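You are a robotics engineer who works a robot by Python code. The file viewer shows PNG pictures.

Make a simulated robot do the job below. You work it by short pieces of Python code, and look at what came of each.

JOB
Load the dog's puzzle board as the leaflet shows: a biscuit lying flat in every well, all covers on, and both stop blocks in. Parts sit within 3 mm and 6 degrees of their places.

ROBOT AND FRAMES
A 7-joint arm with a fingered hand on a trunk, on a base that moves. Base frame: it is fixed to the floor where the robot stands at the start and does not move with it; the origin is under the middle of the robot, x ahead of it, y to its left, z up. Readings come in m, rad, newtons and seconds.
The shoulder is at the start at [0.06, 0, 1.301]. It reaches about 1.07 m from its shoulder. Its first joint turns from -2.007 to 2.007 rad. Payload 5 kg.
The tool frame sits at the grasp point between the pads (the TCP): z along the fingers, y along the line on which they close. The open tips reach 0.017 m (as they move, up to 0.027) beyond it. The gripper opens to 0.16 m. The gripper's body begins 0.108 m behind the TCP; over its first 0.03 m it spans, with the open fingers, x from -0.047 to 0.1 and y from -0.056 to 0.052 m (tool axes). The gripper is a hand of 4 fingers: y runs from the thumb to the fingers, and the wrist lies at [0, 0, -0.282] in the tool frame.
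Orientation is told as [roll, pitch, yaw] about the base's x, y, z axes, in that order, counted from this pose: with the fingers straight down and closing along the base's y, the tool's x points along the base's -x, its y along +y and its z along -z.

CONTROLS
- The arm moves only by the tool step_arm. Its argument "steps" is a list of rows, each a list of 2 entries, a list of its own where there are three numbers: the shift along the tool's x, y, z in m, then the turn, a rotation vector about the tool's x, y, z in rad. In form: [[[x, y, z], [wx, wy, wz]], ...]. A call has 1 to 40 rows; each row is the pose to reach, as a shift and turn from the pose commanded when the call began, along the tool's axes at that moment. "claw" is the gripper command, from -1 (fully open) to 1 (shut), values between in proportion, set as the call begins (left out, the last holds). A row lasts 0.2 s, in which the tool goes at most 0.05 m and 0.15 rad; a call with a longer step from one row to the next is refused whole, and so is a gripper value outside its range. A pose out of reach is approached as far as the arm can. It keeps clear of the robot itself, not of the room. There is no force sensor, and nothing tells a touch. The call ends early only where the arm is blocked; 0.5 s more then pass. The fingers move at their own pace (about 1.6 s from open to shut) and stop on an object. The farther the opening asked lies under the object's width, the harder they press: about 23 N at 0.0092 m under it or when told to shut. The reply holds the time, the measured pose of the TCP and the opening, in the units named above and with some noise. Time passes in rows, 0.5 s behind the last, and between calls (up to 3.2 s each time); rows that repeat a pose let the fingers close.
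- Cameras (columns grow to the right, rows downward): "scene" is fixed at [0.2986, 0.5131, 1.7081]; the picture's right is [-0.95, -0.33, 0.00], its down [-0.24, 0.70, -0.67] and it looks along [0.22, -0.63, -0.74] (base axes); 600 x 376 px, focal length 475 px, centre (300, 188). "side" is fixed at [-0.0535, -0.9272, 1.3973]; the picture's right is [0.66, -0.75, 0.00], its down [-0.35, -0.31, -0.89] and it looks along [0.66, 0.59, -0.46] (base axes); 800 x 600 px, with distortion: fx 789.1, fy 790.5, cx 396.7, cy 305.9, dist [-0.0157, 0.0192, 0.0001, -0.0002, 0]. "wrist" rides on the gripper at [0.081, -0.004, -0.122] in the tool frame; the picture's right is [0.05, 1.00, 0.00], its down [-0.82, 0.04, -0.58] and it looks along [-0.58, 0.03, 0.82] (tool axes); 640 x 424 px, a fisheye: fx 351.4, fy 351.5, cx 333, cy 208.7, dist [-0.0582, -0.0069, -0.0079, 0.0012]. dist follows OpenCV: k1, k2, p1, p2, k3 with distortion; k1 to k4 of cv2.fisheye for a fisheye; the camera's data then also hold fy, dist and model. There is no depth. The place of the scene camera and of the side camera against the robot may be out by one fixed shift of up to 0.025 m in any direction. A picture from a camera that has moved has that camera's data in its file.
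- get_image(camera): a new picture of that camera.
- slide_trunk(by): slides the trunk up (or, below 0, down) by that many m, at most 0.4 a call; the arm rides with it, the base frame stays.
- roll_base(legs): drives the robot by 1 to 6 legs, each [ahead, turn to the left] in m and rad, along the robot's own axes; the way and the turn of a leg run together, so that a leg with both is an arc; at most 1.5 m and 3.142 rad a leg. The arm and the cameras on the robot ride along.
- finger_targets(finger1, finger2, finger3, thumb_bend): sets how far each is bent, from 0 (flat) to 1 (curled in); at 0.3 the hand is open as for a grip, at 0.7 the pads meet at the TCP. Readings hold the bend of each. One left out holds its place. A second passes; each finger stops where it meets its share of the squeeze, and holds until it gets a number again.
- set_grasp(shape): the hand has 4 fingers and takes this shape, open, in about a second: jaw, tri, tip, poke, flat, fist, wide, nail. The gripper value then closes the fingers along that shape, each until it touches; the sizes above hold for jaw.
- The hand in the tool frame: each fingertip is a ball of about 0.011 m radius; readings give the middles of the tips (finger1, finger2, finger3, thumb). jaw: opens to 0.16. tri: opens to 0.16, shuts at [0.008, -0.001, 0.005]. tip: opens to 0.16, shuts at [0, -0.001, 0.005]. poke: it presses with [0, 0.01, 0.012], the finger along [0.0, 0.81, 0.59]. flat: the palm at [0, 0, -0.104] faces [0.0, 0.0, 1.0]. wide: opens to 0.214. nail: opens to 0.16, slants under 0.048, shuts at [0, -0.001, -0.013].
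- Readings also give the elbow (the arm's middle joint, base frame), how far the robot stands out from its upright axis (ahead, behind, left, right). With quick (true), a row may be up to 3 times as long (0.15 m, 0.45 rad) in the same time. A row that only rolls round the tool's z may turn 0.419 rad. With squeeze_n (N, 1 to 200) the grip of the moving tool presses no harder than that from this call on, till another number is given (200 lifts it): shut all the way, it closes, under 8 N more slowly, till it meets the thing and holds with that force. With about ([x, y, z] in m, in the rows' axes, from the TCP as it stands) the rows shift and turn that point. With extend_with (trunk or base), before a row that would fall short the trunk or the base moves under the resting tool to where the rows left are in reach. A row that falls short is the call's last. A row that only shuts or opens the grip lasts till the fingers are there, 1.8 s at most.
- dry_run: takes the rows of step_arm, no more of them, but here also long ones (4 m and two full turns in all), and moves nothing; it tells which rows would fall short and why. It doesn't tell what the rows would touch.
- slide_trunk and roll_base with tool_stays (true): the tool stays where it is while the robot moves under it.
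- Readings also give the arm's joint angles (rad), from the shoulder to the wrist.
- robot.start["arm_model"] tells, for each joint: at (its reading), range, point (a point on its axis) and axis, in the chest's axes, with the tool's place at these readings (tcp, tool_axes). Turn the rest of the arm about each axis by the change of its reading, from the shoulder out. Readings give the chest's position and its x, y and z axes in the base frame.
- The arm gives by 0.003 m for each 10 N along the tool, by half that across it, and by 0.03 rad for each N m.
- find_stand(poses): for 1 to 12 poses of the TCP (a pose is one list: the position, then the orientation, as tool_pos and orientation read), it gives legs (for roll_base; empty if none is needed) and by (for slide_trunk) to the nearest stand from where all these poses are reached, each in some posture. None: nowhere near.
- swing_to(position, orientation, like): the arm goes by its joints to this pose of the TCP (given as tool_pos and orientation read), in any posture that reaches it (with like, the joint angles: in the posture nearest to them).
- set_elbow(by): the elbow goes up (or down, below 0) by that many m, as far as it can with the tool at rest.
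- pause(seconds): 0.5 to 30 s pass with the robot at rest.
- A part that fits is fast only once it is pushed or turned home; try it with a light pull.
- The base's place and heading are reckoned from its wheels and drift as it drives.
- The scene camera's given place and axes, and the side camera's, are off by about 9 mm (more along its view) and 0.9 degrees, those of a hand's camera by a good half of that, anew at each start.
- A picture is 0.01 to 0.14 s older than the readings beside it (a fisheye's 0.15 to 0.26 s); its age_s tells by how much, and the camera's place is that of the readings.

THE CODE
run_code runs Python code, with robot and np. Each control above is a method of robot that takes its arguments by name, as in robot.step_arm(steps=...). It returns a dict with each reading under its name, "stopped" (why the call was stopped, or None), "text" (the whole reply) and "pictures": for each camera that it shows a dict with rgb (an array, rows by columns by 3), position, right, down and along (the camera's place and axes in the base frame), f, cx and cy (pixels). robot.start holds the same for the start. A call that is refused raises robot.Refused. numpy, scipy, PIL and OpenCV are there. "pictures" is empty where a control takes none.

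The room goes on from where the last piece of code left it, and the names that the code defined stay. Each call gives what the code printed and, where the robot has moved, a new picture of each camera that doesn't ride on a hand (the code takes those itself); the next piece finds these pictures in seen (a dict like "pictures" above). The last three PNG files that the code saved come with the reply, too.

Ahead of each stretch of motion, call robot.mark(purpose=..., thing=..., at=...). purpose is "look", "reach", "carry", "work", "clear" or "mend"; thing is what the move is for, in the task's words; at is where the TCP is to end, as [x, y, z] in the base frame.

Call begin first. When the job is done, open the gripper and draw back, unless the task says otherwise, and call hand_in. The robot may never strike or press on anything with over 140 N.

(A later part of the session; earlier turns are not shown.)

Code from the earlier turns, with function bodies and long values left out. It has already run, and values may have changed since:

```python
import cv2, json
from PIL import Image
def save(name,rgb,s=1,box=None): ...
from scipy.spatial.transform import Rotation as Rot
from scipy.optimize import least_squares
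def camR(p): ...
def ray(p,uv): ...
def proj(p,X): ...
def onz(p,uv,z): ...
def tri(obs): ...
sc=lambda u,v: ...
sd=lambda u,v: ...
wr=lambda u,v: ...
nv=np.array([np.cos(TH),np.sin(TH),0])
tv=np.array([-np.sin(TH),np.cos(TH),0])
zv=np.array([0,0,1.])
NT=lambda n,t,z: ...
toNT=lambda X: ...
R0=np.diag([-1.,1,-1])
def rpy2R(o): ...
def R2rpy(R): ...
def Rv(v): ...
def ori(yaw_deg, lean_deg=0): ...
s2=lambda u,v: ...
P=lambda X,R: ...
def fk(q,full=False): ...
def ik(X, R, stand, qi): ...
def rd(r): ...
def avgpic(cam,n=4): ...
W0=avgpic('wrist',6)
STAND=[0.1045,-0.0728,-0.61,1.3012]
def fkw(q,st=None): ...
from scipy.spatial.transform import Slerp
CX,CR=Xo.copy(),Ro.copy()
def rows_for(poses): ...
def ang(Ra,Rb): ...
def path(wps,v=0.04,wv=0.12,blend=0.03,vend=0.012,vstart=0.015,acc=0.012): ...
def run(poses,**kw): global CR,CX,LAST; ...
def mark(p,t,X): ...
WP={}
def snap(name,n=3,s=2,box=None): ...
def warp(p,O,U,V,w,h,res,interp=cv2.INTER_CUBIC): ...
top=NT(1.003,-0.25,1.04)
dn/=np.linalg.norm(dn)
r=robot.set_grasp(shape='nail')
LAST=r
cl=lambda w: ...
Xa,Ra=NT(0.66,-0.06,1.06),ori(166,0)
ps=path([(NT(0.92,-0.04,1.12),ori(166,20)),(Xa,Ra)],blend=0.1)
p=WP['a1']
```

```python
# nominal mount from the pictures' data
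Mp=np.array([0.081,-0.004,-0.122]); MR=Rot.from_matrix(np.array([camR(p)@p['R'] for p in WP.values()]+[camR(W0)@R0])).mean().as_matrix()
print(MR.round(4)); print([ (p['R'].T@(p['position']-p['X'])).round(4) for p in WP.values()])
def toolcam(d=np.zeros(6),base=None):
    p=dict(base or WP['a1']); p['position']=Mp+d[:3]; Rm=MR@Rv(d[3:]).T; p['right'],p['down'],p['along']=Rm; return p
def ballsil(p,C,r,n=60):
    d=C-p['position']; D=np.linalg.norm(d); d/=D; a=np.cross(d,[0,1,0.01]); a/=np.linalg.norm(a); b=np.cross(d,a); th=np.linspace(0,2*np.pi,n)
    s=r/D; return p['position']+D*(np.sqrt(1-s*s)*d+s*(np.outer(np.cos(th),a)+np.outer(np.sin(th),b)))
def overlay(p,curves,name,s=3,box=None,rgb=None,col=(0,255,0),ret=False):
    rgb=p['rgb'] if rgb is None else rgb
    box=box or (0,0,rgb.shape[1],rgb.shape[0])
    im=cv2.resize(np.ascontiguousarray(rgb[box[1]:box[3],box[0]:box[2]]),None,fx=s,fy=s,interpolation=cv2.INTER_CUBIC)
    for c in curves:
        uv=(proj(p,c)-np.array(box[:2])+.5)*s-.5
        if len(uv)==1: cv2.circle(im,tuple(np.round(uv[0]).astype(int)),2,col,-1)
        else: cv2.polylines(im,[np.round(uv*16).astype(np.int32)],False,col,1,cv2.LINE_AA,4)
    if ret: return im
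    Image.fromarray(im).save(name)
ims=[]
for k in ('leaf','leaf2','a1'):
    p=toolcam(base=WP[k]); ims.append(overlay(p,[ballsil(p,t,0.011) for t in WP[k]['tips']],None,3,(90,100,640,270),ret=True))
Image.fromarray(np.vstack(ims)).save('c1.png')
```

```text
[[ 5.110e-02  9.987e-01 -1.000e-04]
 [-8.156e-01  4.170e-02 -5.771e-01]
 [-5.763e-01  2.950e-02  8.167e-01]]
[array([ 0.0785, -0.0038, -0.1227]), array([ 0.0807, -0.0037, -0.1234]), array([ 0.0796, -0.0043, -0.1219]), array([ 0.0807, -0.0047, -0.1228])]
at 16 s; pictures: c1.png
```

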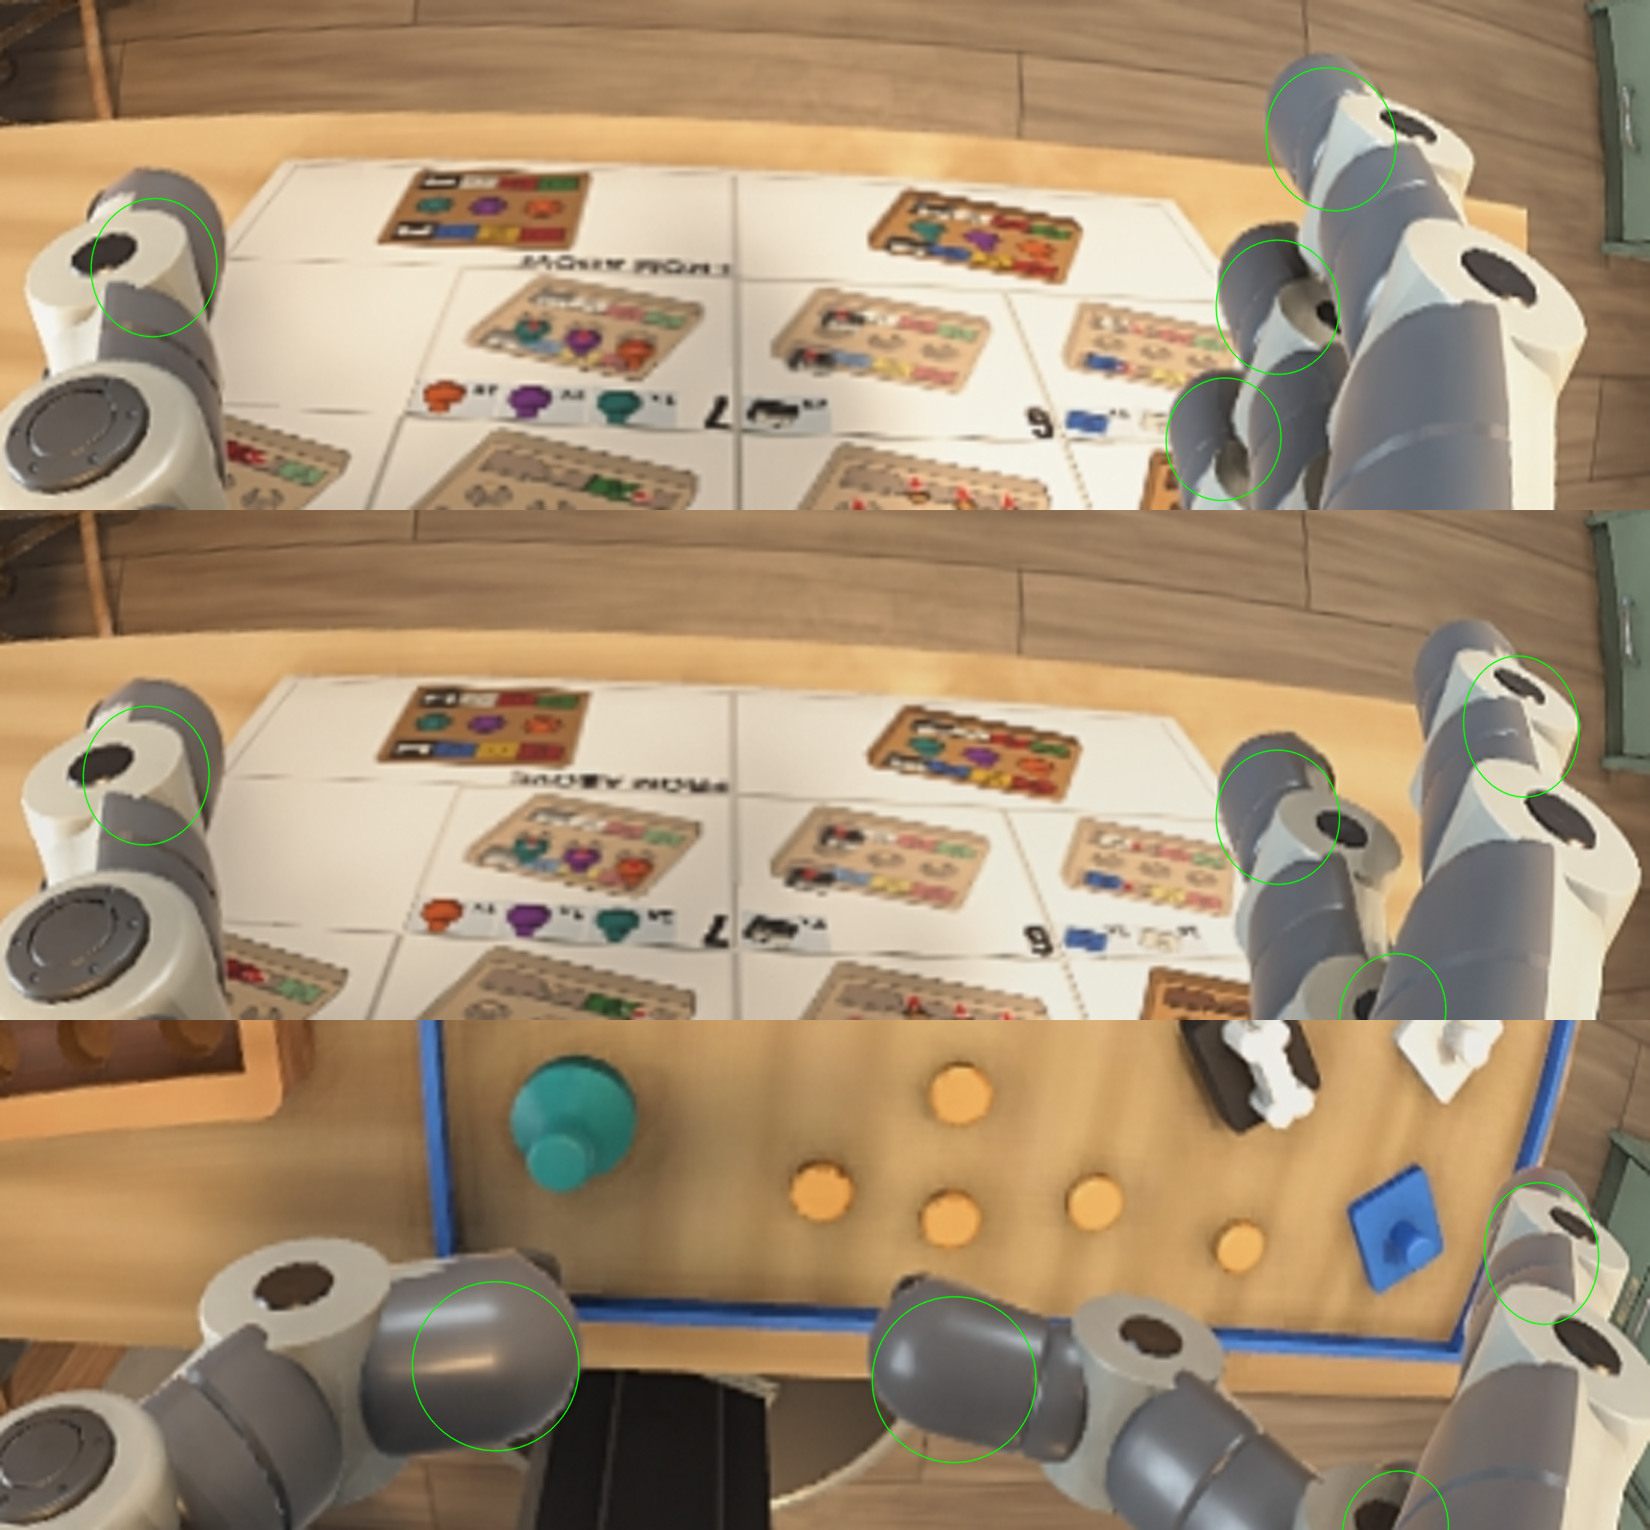

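```python
a=WP['a1']; b=snap('a1b',3,0)
print(a['position'],b['position'],a['along'],b['along'],a['age_s'],b['age_s'])
ga=cv2.cvtColor(a['rgb'],cv2.COLOR_RGB2GRAY).astype(np.float32); gb=cv2.cvtColor(b['rgb'],cv2.COLOR_RGB2GRAY).astype(np.float32)
print(cv2.phaseCorrelate(ga[0:170,200:560],gb[0:170,200:560]), np.abs(ga-gb).mean())
x=robot.get_image(camera='wrist')['pictures']['wrist']['rgb'].astype(float); y=robot.get_image(camera='wrist')['pictures']['wrist']['rgb'].astype(float); print(np.abs(x-y).mean())
save('c1.png',np.clip(np.abs(ga-gb)*6,0,255).astype(np.uint8),2)
r=robot.dry_run(steps=[[[0,0,0.001],[0,0,0]]]); print(r)
```

```text
[ 0.7045 -0.2318  1.1823] [ 0.7045 -0.2318  1.1823] [-0.5671959   0.10798123 -0.81647343] [-0.5671959   0.10798123 -0.81647343] 0.223 0.223
((-0.004502308872929461, -0.002659678961308032), 0.9965729908884308) 2.2768426
8.907421875
{'stopped': None, 'text': 'every row is in reach\nfingertips at the last pose, as now bent (base frame): [[0.625, -0.346, 1.074], [0.619, -0.246, 1.071], [0.567, -0.33, 1.072], [0.633, -0.188, 1.073]]', 'every row is in reach': '', 'fingertips at the last pose, as now bent (base frame)': [[0.625, -0.346, 1.074], [0.619, -0.246, 1.071], [0.567, -0.33, 1.072], [0.633, -0.188, 1.073]], 'pictures': {}}
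at 16 s; pictures: scene, side, c1.png
```

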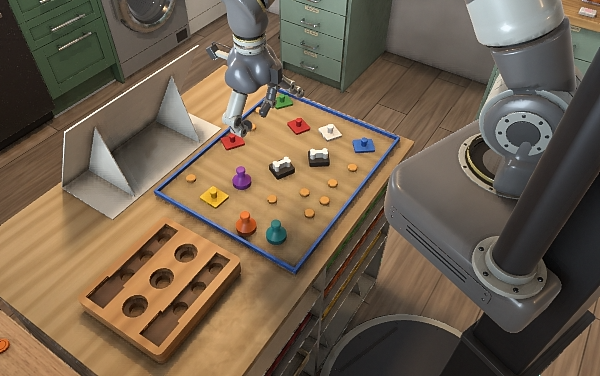

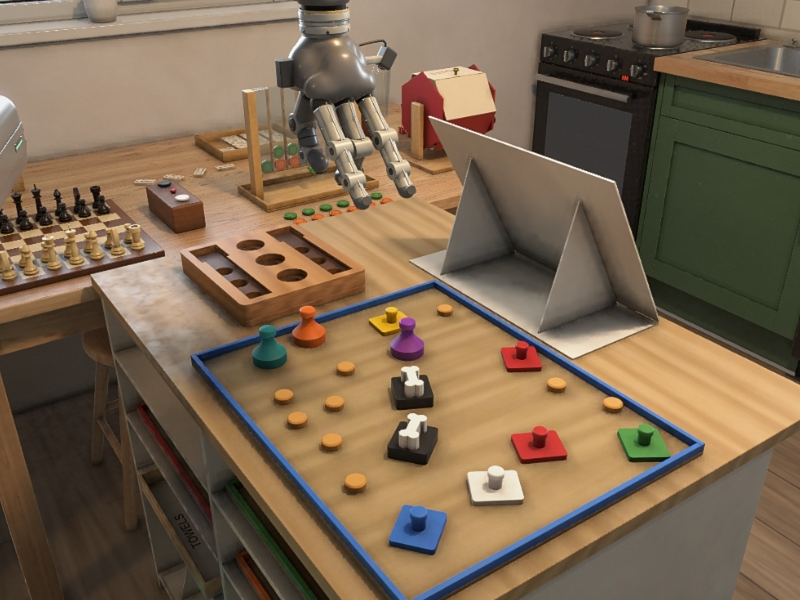

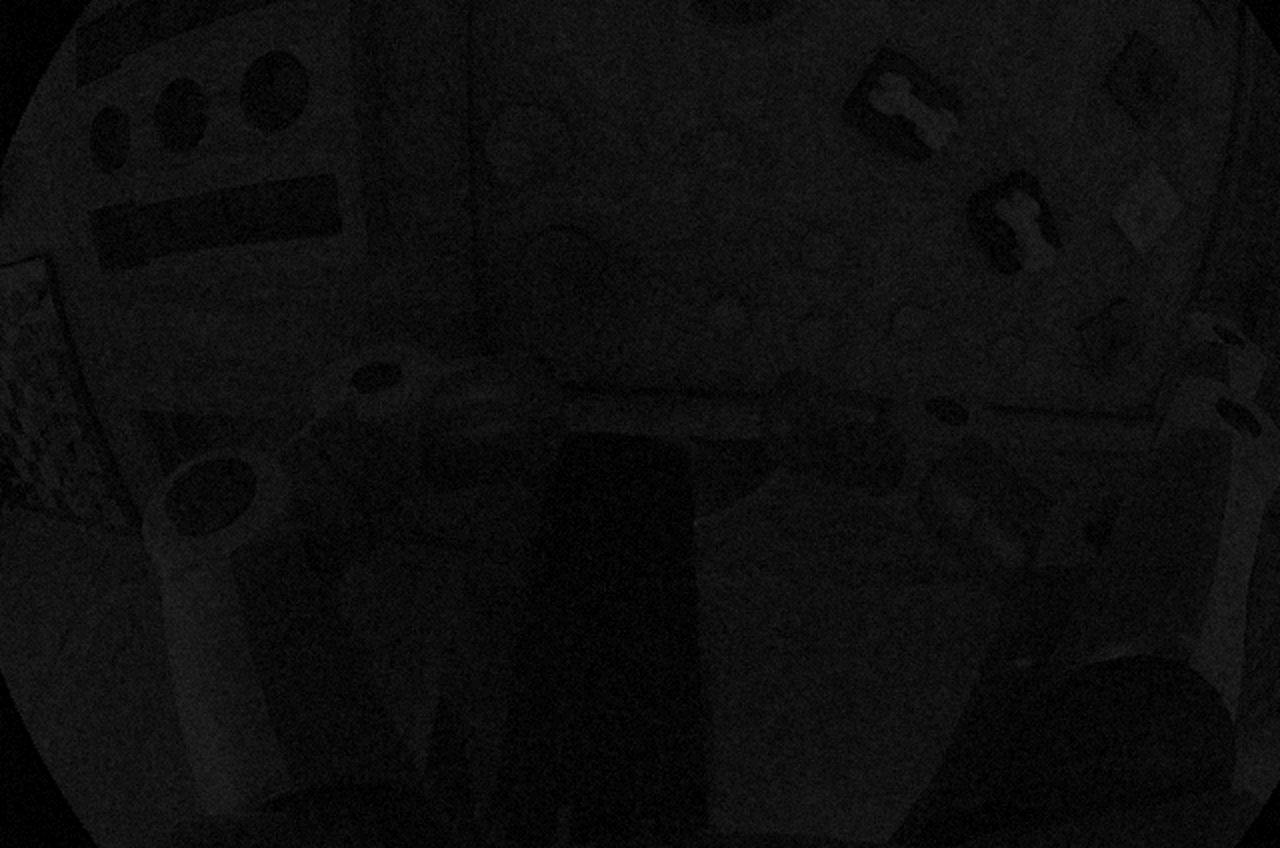

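```python
pc=toolcam()
def onx(p,uv,x):
    d=ray(p,uv); t=(x-p['position'][0])/d[:,0]; return p['position']+d*t[:,None]
print(onx(pc,np.array([(188,188),(473,205),(548,268),(105,247)])+[0,6],0.012).round(4))
print(onx(pc,np.array([(613,168),(619,208)])+[0,6],0.042).round(4))
print('nails',onx(pc,np.array([(150+632/5,150+150/5),(150+1195/5,150+190/5)])+[0,6],0.003).round(4))
Image.fromarray(np.vstack([warp(WP['over'],NT(0.83,0.39,0.814),-tv,-nv,0.3,0.12,0.0002),warp(WP['a1'],NT(0.80,0.39,0.814),-tv,-nv,0.3,0.24,0.0002)])).save('c1.png')
```

```text
[[ 0.012  -0.0549 -0.0186]
 [ 0.012   0.052  -0.0219]
 [ 0.012   0.0702 -0.0563]
 [ 0.012  -0.0744 -0.0544]]
[[ 0.042   0.1049 -0.0361]
 [ 0.042   0.0821 -0.0634]]
nails [[ 0.003  -0.024   0.0034]
 [ 0.003   0.0236  0.0009]]
at 16 s; pictures: c1.png
```

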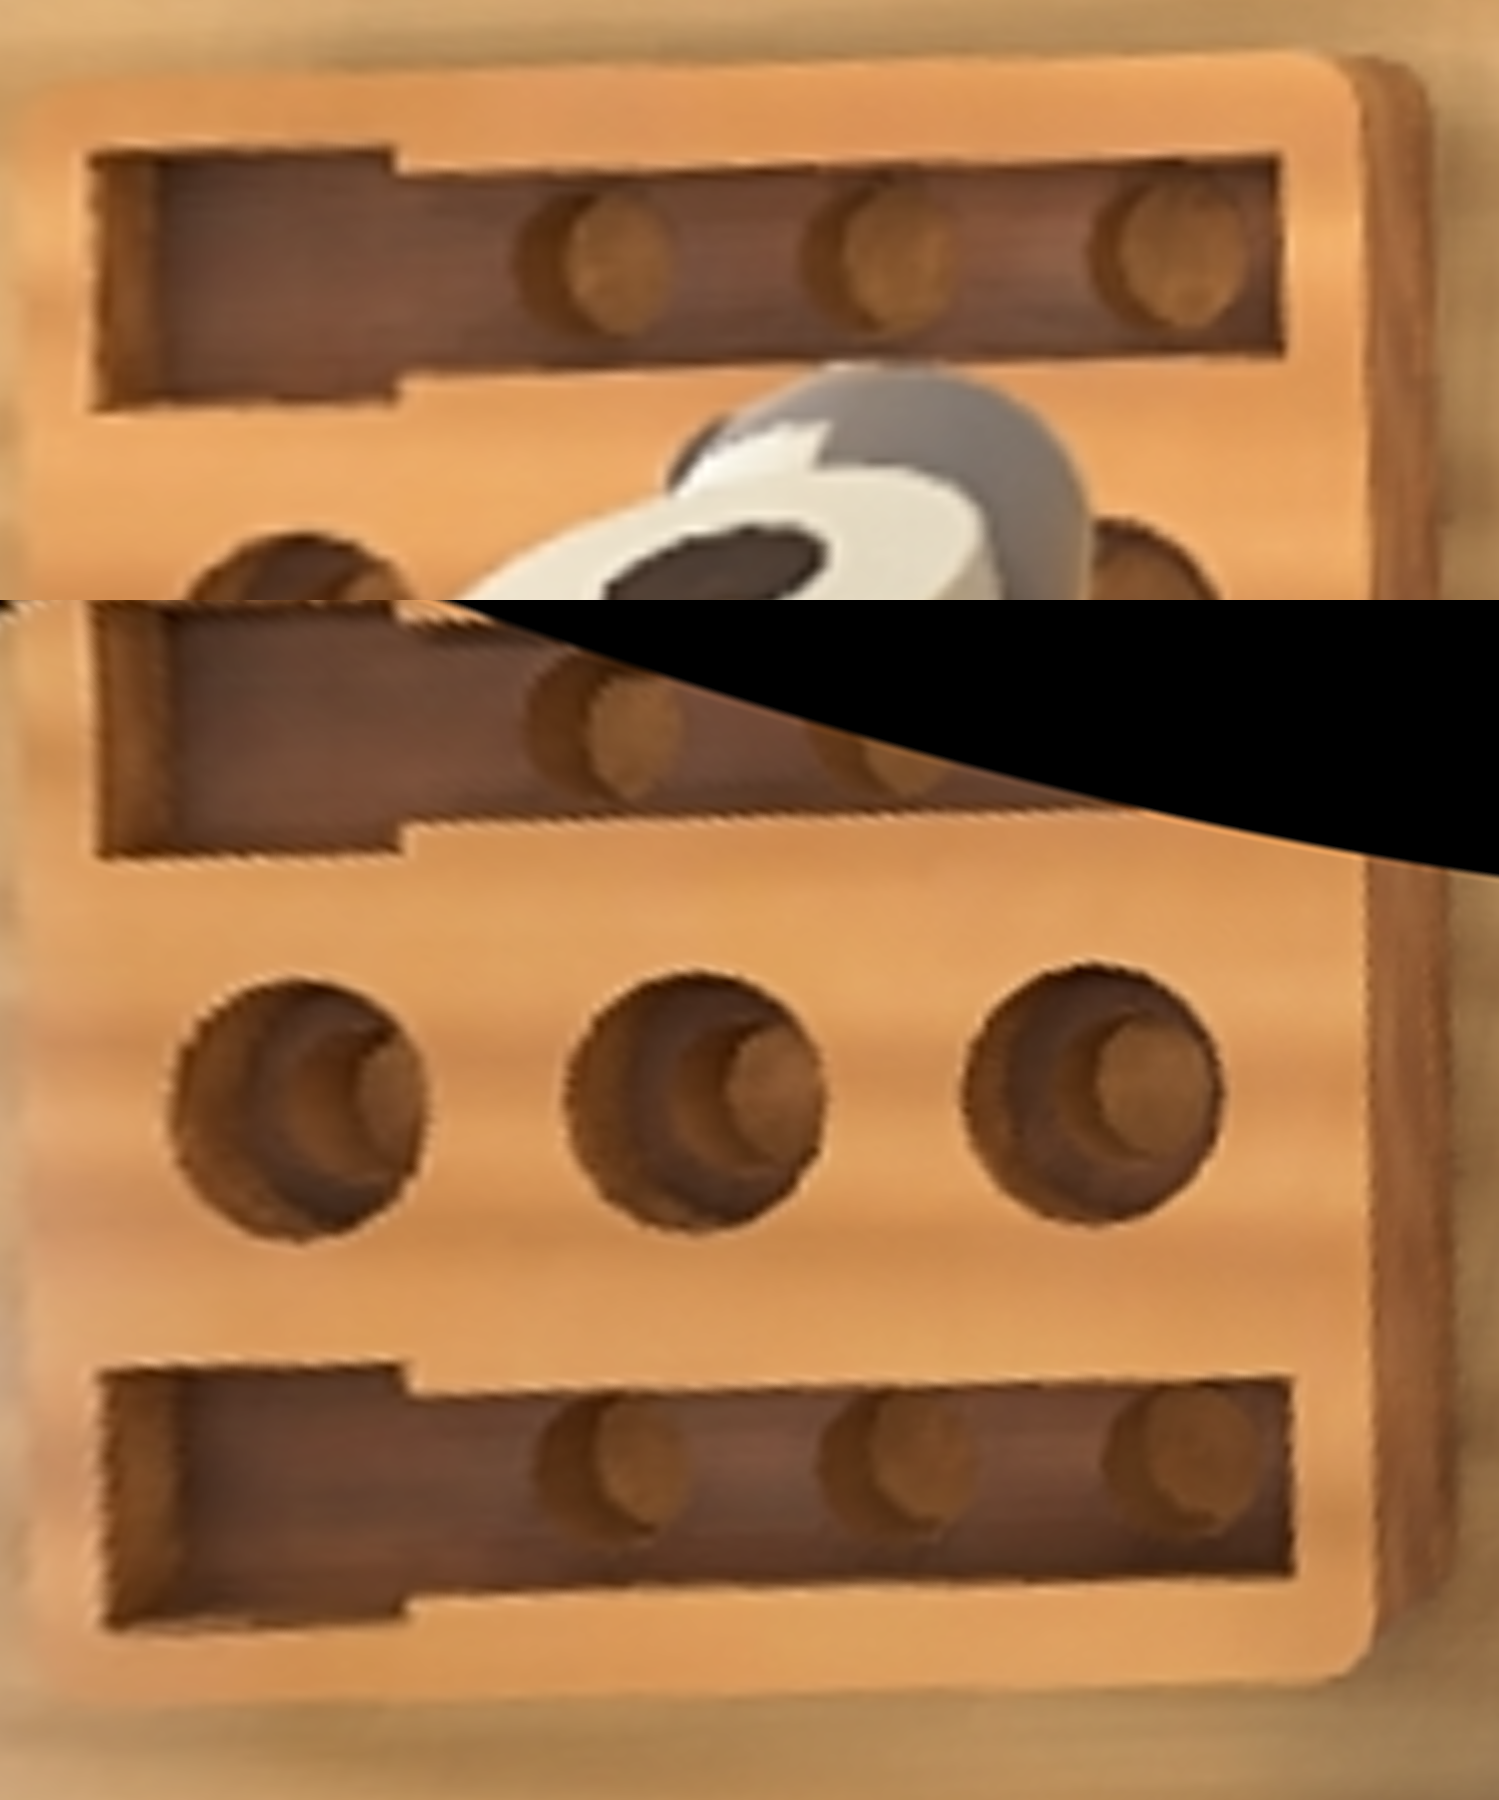

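```python
from scipy.ndimage import map_coordinates, gaussian_filter
G=dict(cn=0.700,ct=0.251,zb=0.814,yaw=np.radians(-1.3),Lh=0.119,Le=0.061,we=0.0257,wl=0.020,off=0.0765,ps=0.0793,rs=0.026,dz=0.016,rw=0.0157,pw=0.0585,u1=-0.0895,zk=0.778,rk=0.013,tx=0.,ty=0.)
BIS={'b1':(0.874,-0.031),'b2':(0.868,-0.298),'b3':(0.897,-0.377),'b4':(0.646,-0.093),'b5':(0.588,-0.160),'b6':(0.538,-0.106),'b7':(0.528,-0.165),'b8':(0.541,-0.232),'b9':(0.526,-0.315)}
for k,v in BIS.items(): G[k+'n'],G[k+'t']=v
for i in range(6): G['m%d'%i]=0.
def bframe(g):
    R=Rv([0,0,g['yaw']]); return NT(g['cn'],g['ct'],g['zb']),R@tv,R@nv
def B(g,u,v,z=0):
    O,U,V=bframe(g); u,v,z=np.broadcast_arrays(np.atleast_1d(u),v,z); return O+np.outer(u,U)+np.outer(v,V)+np.outer(z,zv)
def seg(a,b,step=0.004,m=0.003):
    a=np.array(a,float);b=np.array(b,float);return a,b
def board_pts(g,wells=False):
    # returns points and inward (toward the dark side) directions
    P=[];N=[]
    def add(u,v,du,dv,z=0):
        u,v,du,dv=np.broadcast_arrays(np.atleast_1d(u),v,du,dv); P.append(B(g,u,v,z)); N.append(B(g,du,dv)-B(g,0,0))
    s=np.linspace(0,1,40); e=np.linspace(0,1,14); c=np.linspace(-1,1,10); ue=g['Lh']-g['Le']
    for sg in(-1,1):
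        v0=sg*g['off']
        for sd_ in(-1,1):
            add(-g['Lh']+0.004+s*(ue+g['Lh']-0.008),v0+sd_*g['wl'],0,-sd_)
            add(ue+0.004+e*(g['Le']-0.008),v0+sd_*g['we'],0,-sd_)
            add(ue,v0+sd_*(g['wl']+g['we'])/2,1,0)
        add(-g['Lh'],v0+c*(g['wl']-0.003),1,0); add(g['Lh'],v0+c*(g['we']-0.003),-1,0)
    th=np.linspace(0,2*np.pi,36,endpoint=False)
    for i in(-1,0,1): add(i*g['ps']+g['rs']*np.cos(th),g['rs']*np.sin(th),-np.cos(th),-np.sin(th))
    return np.vstack(P),np.vstack(N)
def circ(C,r,n=24,inward=False):
    th=np.linspace(0,2*np.pi,n,endpoint=False); d=np.c_[np.cos(th),np.sin(th),0*th]; return C+r*d,(-d if inward else d)
def bis_pts(k): return lambda g:circ(NT(g[k+'n'],g[k+'t'],g['zk']),g['rk'])
def mountd(g): return np.array([g['m%d'%i] for i in range(6)])
def viewcam(g,name):
    p=dict(WP[name]); d=np.array([g.get(name+'_%d'%i,0.) for i in range(6)])
    if p.get('fixed'):
        p['position']=p['position']+d[:3]; Rm=camR(p)@Rv(d[3:]).T
    else:
        X=p['Xb']+d[:3]; R=Rv(d[3:])@p['Rb']; m=mountd(g); p['position']=X+R@(Mp+m[:3]); Rm=MR@Rv(m[3:]).T@R.T; p['Xt'],p['Rt']=X,R
    p['right'],p['down'],p['along']=Rm; return p
def bestpose(p):
    Rc=camR(p).T@MR; Xc=p['position']-Rc@Mp
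    p['Rb']=Rot.from_matrix(np.array([Rc,p['R'],p['CR']])).mean().as_matrix(); p['Xb']=(Xc+p['X']+p['CX'])/3
for p in WP.values(): bestpose(p)
def chan(p,w):
    key='ch'+str(w)
    if key not in p: p[key]=gaussian_filter(p['rgb'].astype(float)@np.array(w,float),0.6)
    return p[key]
def greymask(p):
    if 'gm' not in p:
        a=p['rgb'].astype(float); m=((a[...,0]-a[...,2])<0.2*a[...,0]+2)&(a.max(2)-a.min(2)<55)&(a.max(2)>62)|(a.max(2)<12)
        m=cv2.morphologyEx(m.astype(np.uint8),cv2.MORPH_OPEN,np.ones((3,3))); p['gm']=cv2.dilate(m,np.ones((5,5)))>0
    return p['gm']
def measure(pc,src,P,N,rng=4,w=(1,0,0),thr=5,mask=True):
    # finds the strongest fall of channel w along N
    uv=proj(pc,P); T=np.cross(N,zv); bad=np.linalg.norm(T,axis=1)<1e-6
    tt=proj(pc,P+2e-4*T)-uv; nn=proj(pc,P+2e-4*N)-uv; tt/=np.linalg.norm(tt,axis=1)[:,None]+1e-12
    n=np.c_[-tt[:,1],tt[:,0]]; n*=np.sign((n*nn).sum(1))[:,None]
    return measure2(src,uv,n,rng,w,thr,mask)
def measure2(src,uv,n,rng=4,w=(1,0,0),thr=5,mask=True):
    s=np.arange(-rng-0.5,rng+0.51,0.25); im=chan(src,w); H,W_=im.shape; tt=np.c_[-n[:,1],n[:,0]]; pr=0
    for o in(-1,0,1):
        xy=uv[:,None,:]+s[None,:,None]*n[:,None,:]+o*tt[:,None,:]; pr=pr+map_coordinates(im,[xy[...,1],xy[...,0]],order=3,mode='nearest',prefilter=False)/3
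    gr=pr[:,:-4]-pr[:,4:]; ss=s[2:-2]; i=np.argmax(gr,1); ok=(i>0)&(i<len(ss)-1); i=np.clip(i,1,len(ss)-2); k=np.arange(len(i))
    a,b,c=gr[k,i-1],gr[k,i],gr[k,i+1]; d=ss[i]+0.25*0.5*(a-c)/np.minimum(a-2*b+c,-1e-6)
    q=uv+d[:,None]*n; ok&=(b>thr)&(q[:,0]>3)&(q[:,0]<W_-4)&(q[:,1]>3)&(q[:,1]<H-4)
    if mask:
        qi=np.clip(np.round(q).astype(int),0,[W_-1,H-1]); ok&=~greymask(src)[qi[:,1],qi[:,0]]
    return q,n,ok
def fit(g,obs,free,prior={},rngs=(5,3,2),sig=0.35,extra=None,verbose=True):
    g=dict(g)
    for k in free: g.setdefault(k,0.)
    for rng in rngs:
        ms=[]
        for o in obs:
            P,N=o['f'](g); q,n,ok=measure(viewcam(g,o['v']),WP[o['v']],P,N,rng,o.get('w',(1,0,0)),o.get('thr',6),o.get('mask',True))
            if 'sel' in o: ok&=o['sel'](g,P,N,viewcam(g,o['v']))
            ms.append((q,n,ok))
        def res(x,split=False):
            h=dict(g); h.update(zip(free,x)); out=[]; cams={v:viewcam(h,v) for v in set(o['v'] for o in obs)}; cache={}
            for o,(q,n,ok) in zip(obs,ms):
                if id(o['f']) not in cache: cache[id(o['f'])]=o['f'](h)[0]
                e=((proj(cams[o['v']],cache[id(o['f'])][ok])-q[ok])*n[ok]).sum(1)/o.get('sig',sig) if ok.any() else np.zeros(0)
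                out.append(e if split else np.sign(e)*np.sqrt(2*np.log1p(e*e/2))*o.get('wt',0.5))
            if split: return out
            out.append(np.array([(h[k]-m)/s for k,(m,s) in prior.items()]))
            if extra: out.append(extra(h))
            return np.concatenate(out)
        s=least_squares(res,[g[k] for k in free],x_scale=1e-3,diff_step=None,method='trf',max_nfev=25); g.update(zip(free,s.x))
    C=np.linalg.pinv(s.jac.T@s.jac); g['_sd']=dict(zip(free,np.sqrt(np.diag(C))))
    if verbose: print(' '.join(f"{o['v']}/{o.get('n','')}:{len(e)},{np.median(np.abs(e))*o.get('sig',sig)*1.48:.2f}" for o,e in zip(obs,res(s.x,True)) if len(e)))
    return g
def vprior(v,sp=0.0005,sr=0.0015): return {v+'_%d'%i:(0,sp if i<3 else sr) for i in range(6)}
def show(g,keys): print(' '.join(f"{k}={g[k]*1000:.1f}({g['_sd'].get(k,0)*1000:.1f})" for k in keys))
bf={k:bis_pts(k) for k in BIS}
obs=[dict(v=v,f=board_pts,n='board') for v in('over','a1')]+[dict(v=v,f=bf[k],n=k,w=(1,0.3,-0.8)) for v in('over','a1') for k in BIS if not(v=='a1' and k in('b1','b2','b3'))]
pri={**vprior('over',.0008,.002),**vprior('a1',.0008,.002),**{'m%d'%i:(0,0.003 if i<3 else 0.006) for i in range(6)}}
geo=['cn','ct','zb','yaw','Lh','Le','we','wl','off','ps','rs','zk','rk']
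G=fit(G,obs,geo+[k+a for k in BIS for a in'nt']+list(pri),pri)
show(G,geo); show(G,list(pri)); show(G,[k+a for k in BIS for a in'nt'])
def dots(P): return [x[None] for x in P]
overlay(viewcam(G,'a1'),dots(board_pts(G)[0])+sum([dots(bf[k](G)[0]) for k in BIS],[]),'c1.png',3,(20,0,540,200))
```

```text
over/board:239,0.22 a1/board:306,0.13 over/b1:24,0.28 over/b2:24,0.20 over/b3:22,0.27 over/b4:24,0.29 over/b5:24,0.27 over/b6:24,0.22 over/b7:24,0.15 over/b8:24,0.21 over/b9:24,0.17 a1/b4:24,0.25 a1/b5:24,0.21 a1/b6:24,0.15 a1/b7:24,0.10 a1/b8:24,0.15 a1/b9:24,0.26
cn=702.7(3.0) ct=254.4(5.7) zb=807.6(7.8) yaw=19.0(4.6) Lh=120.4(1.8) Le=61.0(1.2) we=26.5(0.4) wl=20.3(0.3) off=78.2(1.2) ps=80.6(1.2) rs=26.4(0.4) zk=780.5(8.7) rk=12.6(0.2)
over_0=-0.1(0.7) over_1=0.1(0.7) over_2=0.1(0.8) over_3=0.3(1.7) over_4=0.3(1.7) over_5=-0.3(1.6) a1_0=0.1(0.7) a1_1=-0.1(0.7) a1_2=-0.1(0.8) a1_3=-0.6(1.7) a1_4=-0.8(1.7) a1_5=0.2(1.6) m0=0.7(2.7) m1=-0.0(3.0) m2=-0.5(2.8) m3=-2.4(3.3) m4=5.6(2.9) m5=1.2(4.3)
b1n=878.9(4.1) b1t=-32.9(3.4) b2n=872.1(4.2) b2t=-299.8(5.2) b3n=900.4(4.6) b3t=-377.9(6.3) b4n=650.8(2.9) b4t=-93.3(3.4) b5n=592.4(3.3) b5t=-160.7(3.8) b6n=542.9(3.8) b6t=-106.6(3.6) b7n=533.0(4.0) b7t=-165.2(3.9) b8n=546.8(3.8) b8t=-231.5(4.5) b9n=530.8(4.1) b9t=-314.8(5.5)
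at 16 s; pictures: c1.png
```

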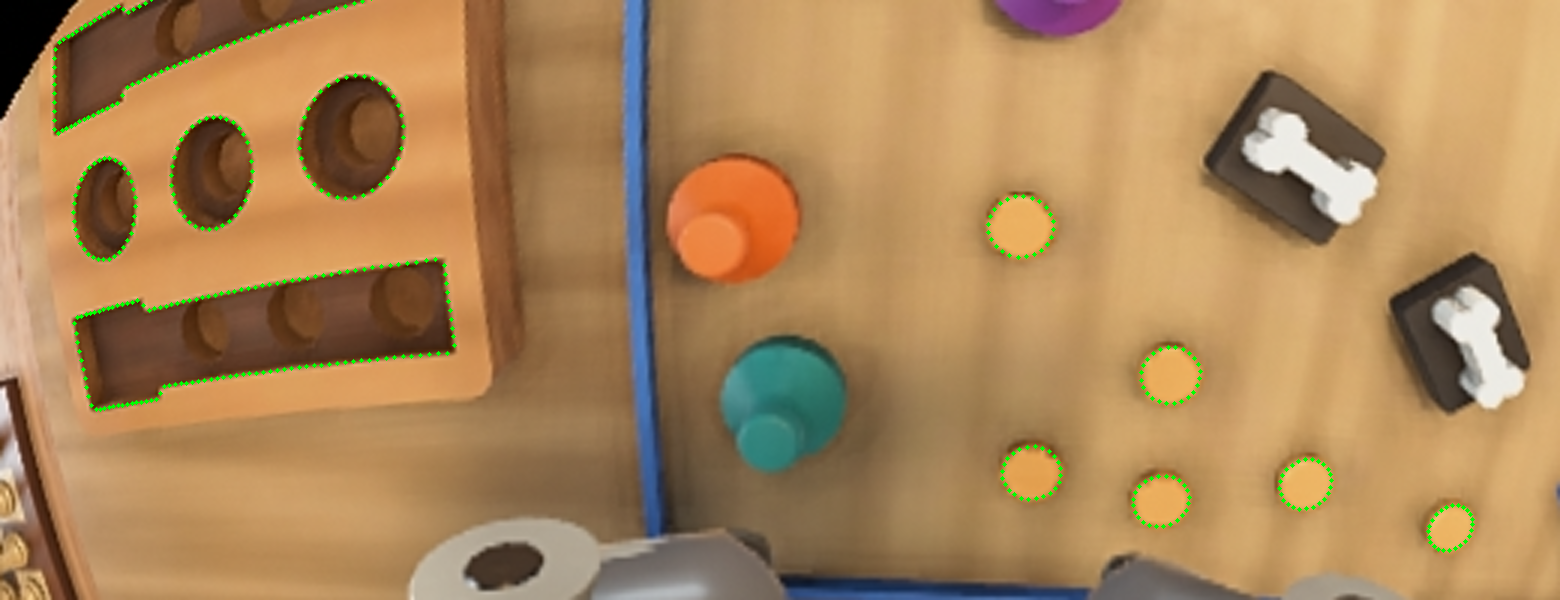

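```python
ZT=0.770
OBJ={'yellow':(0.782,-0.016,'s'),'red2':(0.880,-0.215,'s'),'green':(0.869,-0.455,'s'),'red1':(0.758,-0.383,'s'),'white':(0.662,-0.410,'s'),'blue':(0.550,-0.414,'s'),
'blk1':(0.692,-0.200,'k'),'blk2':(0.627,-0.290,'k'),'purple':(0.755,-0.100,'c'),'orange':(0.652,0.018,'c'),'teal':(0.575,-0.002,'c')}
for k in BIS: OBJ[k]=(G[k+'n'],G[k+'t'],'b')
SH={'b':[(0.0135,0.009)],'s':[(0.038,0.008),(0.011,0.03)],'k':[(0.038,0.018),(0.025,0.038)],'c':[(0.025,0.025),(0.013,0.062)]}
BOX=[(0.917,0.927,-0.50,0.063,0.014),(0.468,0.478,-0.50,0.063,0.014),(0.468,0.927,0.053,0.063,0.014),(0.468,0.927,-0.50,-0.49,0.014),(0.585,0.82,0.115,0.395,0.042),(0.95,1.15,-0.25,0.18,0.003),(0.955,1.1,0.085,0.095,0.2),(0.955,1.1,-0.17,-0.16,0.2)]
def chain(pts,n=4):
    pts=np.array(pts); return np.vstack([pts[i]+(pts[i+1]-pts[i])*s for i in range(len(pts)-1) for s in np.linspace(0,1,n,endpoint=False)])
def handsph(shape='nail',w=0.036):
    S=[chain([(x,0.123,-0.013,0.012),(x,0.107,-0.036,0.015),(x,0.083,-0.064,0.017),(x,0.05,-0.11,0.02)]) for x in(-.03,.03)]
    for s in(-1,1):
        y=w/2+0.012
        if shape=='nail': S.append(chain([(0,s*y,-0.012,0.012),(0,s*(y+0.024),-0.02,0.014),(0,s*0.072,-0.055,0.018),(0,s*0.04,-0.11,0.022)]))
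        else: S.append(chain([(0,s*y,0.005,0.012),(0,s*(y+0.006),-0.02,0.014),(0,s*(y+0.025),-0.055,0.018),(0,s*0.04,-0.11,0.022)]))
    S.append(np.array([(0.085,0,-0.125,0.025)]))
    return np.vstack(S)
def clear(X,R,skip=(),shape='nail',w=0.036,boxes=None):
    S=handsph(shape,w); Pw=X+S[:,:3]@R.T; n=Pw@nv; t=Pw@tv; z=Pw[:,2]-ZT; best=(9,'')
    for k,(on,ot,ty) in OBJ.items():
        if k in skip: continue
        for r_,h in SH[ty]:
            d=(np.hypot(np.maximum(np.hypot(n-on,t-ot)-r_,0),np.maximum(z-h,0))-S[:,3]).min(); best=min(best,(d,k))
    for i,(a,b,c,d_,h) in enumerate(BOX if boxes is None else boxes):
        d=(np.sqrt(np.maximum(np.maximum(a-n,n-b),0)**2+np.maximum(np.maximum(c-t,t-d_),0)**2+np.maximum(z-h,0)**2)-S[:,3]).min(); best=min(best,(d,'box%d'%i))
    return best
yaws=list(range(76,271,15)); print('   ',' '.join('%5d'%y for y in yaws))
for k in BIS:
    print(k,' ',' '.join('%5.0f'%(clear(NT(OBJ[k][0],OBJ[k][1],ZT+0.002),ori(y),[k])[0]*1000) for y in yaws))
print('without other biscuits')
for k in BIS:
    print(k,' ',' '.join('%5.0f'%(clear(NT(OBJ[k][0],OBJ[k][1],ZT+0.002),ori(y),list(BIS))[0]*1000) for y in yaws))
```

```text
76    91   106   121   136   151   166   181   196   211   226   241   256
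b1     -10   -13    -9   -13    -0     7    -4     1    -9    -6    -9    -9   -10
b2      -8    -7    -7    -5    -5    -5    -4    -6    -3    -4    -7    -7    -8
b3      -9   -10   -12   -12   -11   -11   -11    -7   -10   -12   -12   -10    -9
b4      -1    -6     2    -6    11    -4   -15   -15   -15   -15   -13   -16   -12
b5     -11   -10   -11    -6     7   -12   -15   -12   -15   -15   -15   -15   -15
b6      -0     1     2   -11    -0    -8    -2    -6     2    -1     5     0    -1
b7      -6    -6    -3   -11     0   -11    -2   -12   -12   -12   -12    -6   -12
b8       3     4    -1    -9    -3    -4    -0    -1   -15   -15   -15   -15   -12
b9      -6    -6    -4    -9     5   -11    -9    -5    -9    -5    -5   -12   -15
without other biscuits
b1     -10   -13    -9   -13    -0     7    -4     1    -9    -6    -9    -9   -10
b2      -8    -7    -7    -5    -5    -5    -4    -6    -3    -4    -7    -7    -8
b3      -9   -10   -12   -12   -11   -11   -11    -7   -10   -12   -12   -10    -9
b4       2    12    24    39    22    -4   -15   -15   -15   -15   -13   -16   -12
b5     -11   -10   -11    -6    15   -12   -15   -12   -15   -15   -15   -15   -15
b6      -0     1     2   -11    -0    -8    15    26    12    -1     6     0    -0
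b7      -6    -6    -3   -11     7   -11    13   -12   -12   -12   -12    -6   -12
b8       3     4    -1    -9    -3    -4    16     1   -15   -15   -15   -15   -12
b9      -6    -6    -4    -9     5   -11    -9    -5    -9    -5    -5   -12   -15
at 16 s; pictures: none, as the robot has not moved
```

```python
D1=avgpic('side',8); S1=avgpic('scene',8); Wz=avgpic('wrist',10)
def up(rgb,box,s,gam=1): 
    a=cv2.resize(np.ascontiguousarray(rgb[box[1]:box[3],box[0]:box[2]]),None,fx=s,fy=s,interpolation=cv2.INTER_LANCZOS4); return (255*(a/255.)**gam).astype(np.uint8)
Image.fromarray(np.hstack([up(D1['rgb'],(280,110,430,220),7,.7),up(S1['rgb'],(215,70,285,147),10,.7)])).save('c1.png')
Image.fromarray(np.hstack([up(Wz['rgb'],(220,160,300,250),10,.6),up(Wz['rgb'],(365,160,445,250),10,.6)])).save('c2.png')
Image.fromarray(up(D1['rgb'],(260,350,560,560),5.5)).save('c3.png')
```

```text
at 16 s; pictures: c1.png, c2.png, c3.png
```

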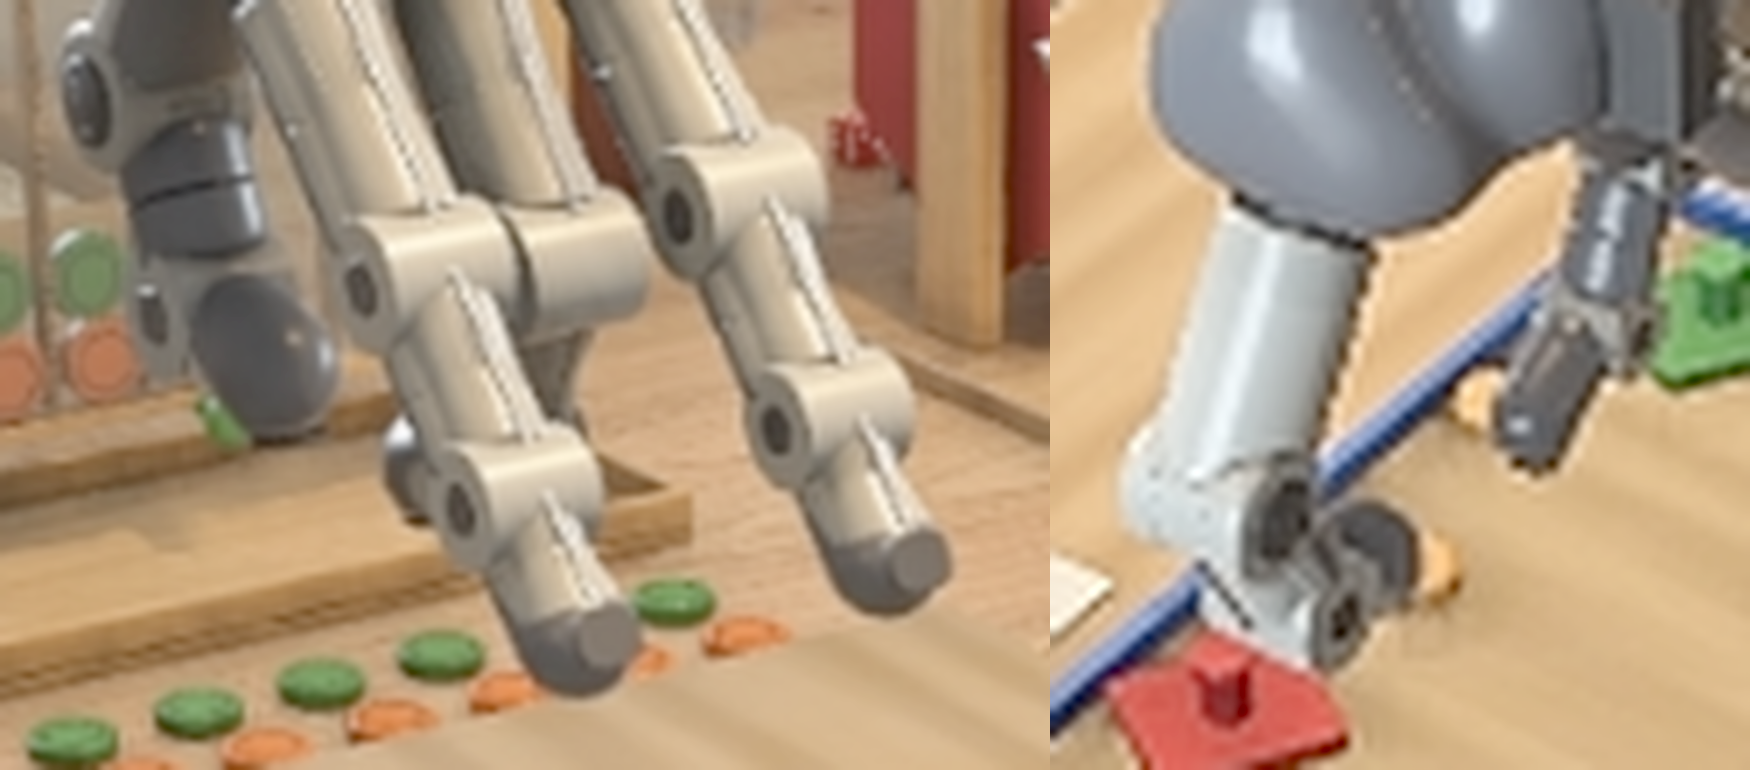

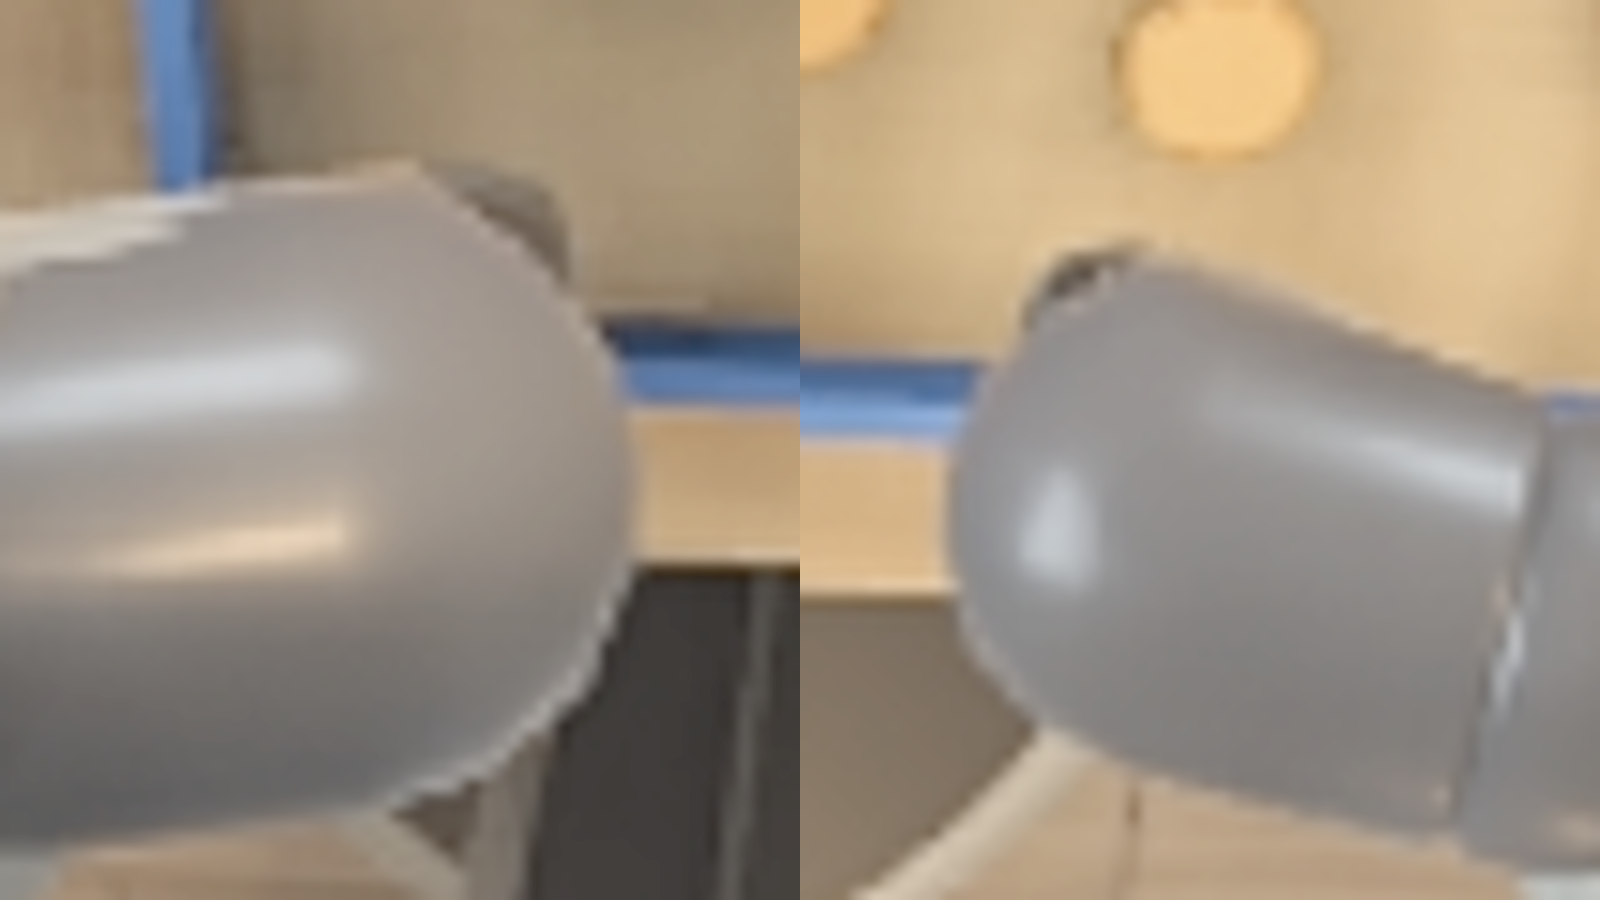

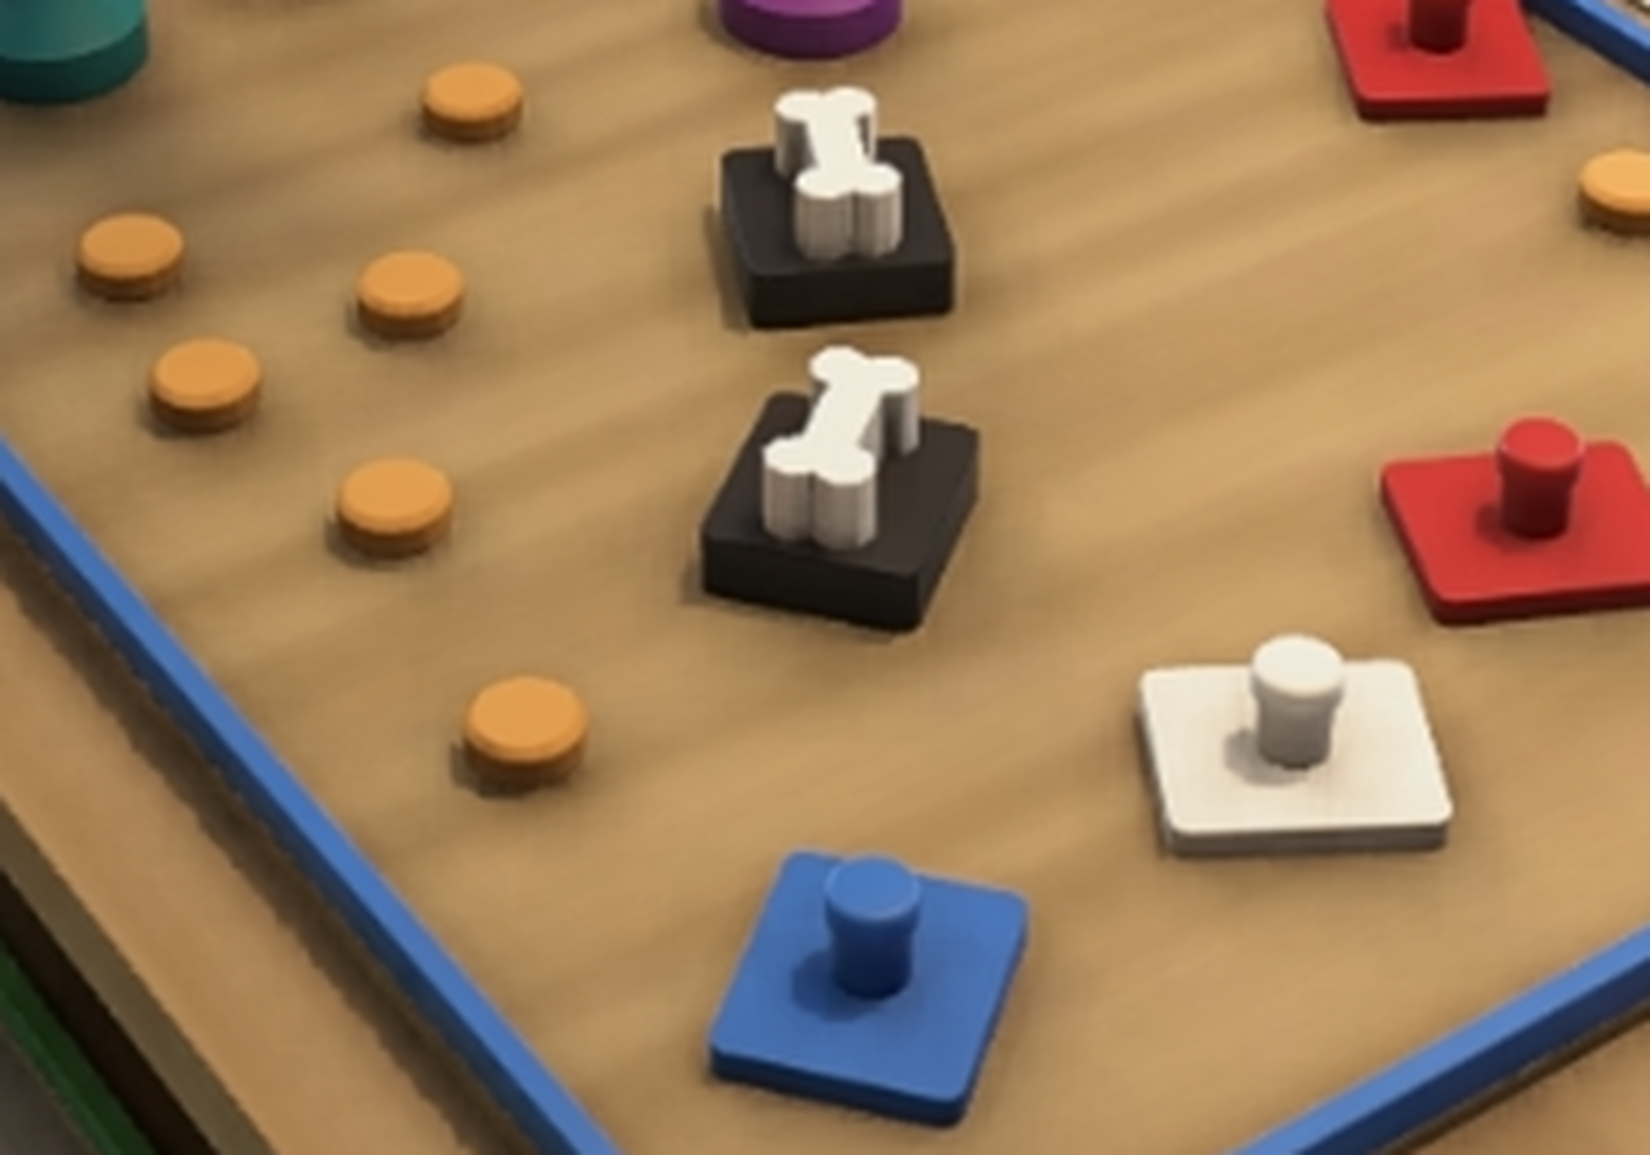

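```python
def path(wps,v=0.045,wv=0.135,blend=0.03,tail=(0.002,0.008,0.02,0.033),head=(0.015,0.03)):
    Xs=[CX]+[np.array(w[0],float) for w in wps]; Rs=[CR]+[w[1] for w in wps]
    L=[max(np.linalg.norm(Xs[i+1]-Xs[i]),ang(Rs[i],Rs[i+1])*v/wv,1e-6) for i in range(len(wps))]
    S=np.r_[0,np.cumsum(L)]; sl=Slerp(S,Rot.from_matrix(np.array(Rs))); Xs=np.array(Xs)
    lin=lambda s:np.array([np.interp(s,S,Xs[:,k]) for k in range(3)])
    def at(s):
        for i in range(1,len(S)-1):
            b=min(blend,L[i-1]/2,L[i]/2)
            if abs(s-S[i])<b:
                u=(s-S[i]+b)/(2*b); return (1-u)**2*lin(S[i]-b)+2*u*(1-u)*Xs[i]+u*u*lin(S[i]+b)
        return lin(s)
    for N in range(1,200):
        st=np.array([min(v,head[i] if i<len(head) else v,tail[N-1-i] if N-1-i<len(tail) else v) for i in range(N)])
        if st.sum()>=S[-1]-1e-9: break
    ss=np.minimum(np.cumsum(st)*S[-1]/st.sum(),S[-1])
    return [(at(s),sl(s).as_matrix()) for s in ss]
_snap=snap
def snap(name,n=4,s=2,box=None):
    p=_snap(name,n,s,box); bestpose(p); return p
mark('reach','biscuit',NT(0.651,-0.093,0.772))
r=robot.slide_trunk(by=-0.15); LAST=r; rd(r); CX=CX-0.15*zv; STAND[3]-=0.15
print(toNT(np.array(r['tool_pos'])),toNT(CX))
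p=snap('a2')
```

```text
stopped None
  clock 18.3
  tool_pos [0.6256, -0.2183, 0.9108]
  orientation [0.004, 0.0, 2.899]
  gripper_width 0.0363
  bend [0.01, 0.66, 0.02, 0.51]
  fingertips [[0.0299, 0.1246, -0.0152], [-0.0001, 0.0299, -0.0123], [-0.0306, 0.1229, -0.0129], [-0.0001, -0.0305, -0.0135]]
  joint angles [-0.417, 0.475, -0.042, 2.002, -0.176, 0.773, 1.367]
  robot x, y, heading [0.1072, -0.0711, -0.61]
  chest position [0.1035, -0.0733, 1.1518]
  stands out [0.612, 0.302, 0.345, 0.345]
[ 0.65982856 -0.06046922  0.9108    ] [ 0.66 -0.06  0.91]
at 18 s; pictures: scene, side, wrist.png
```

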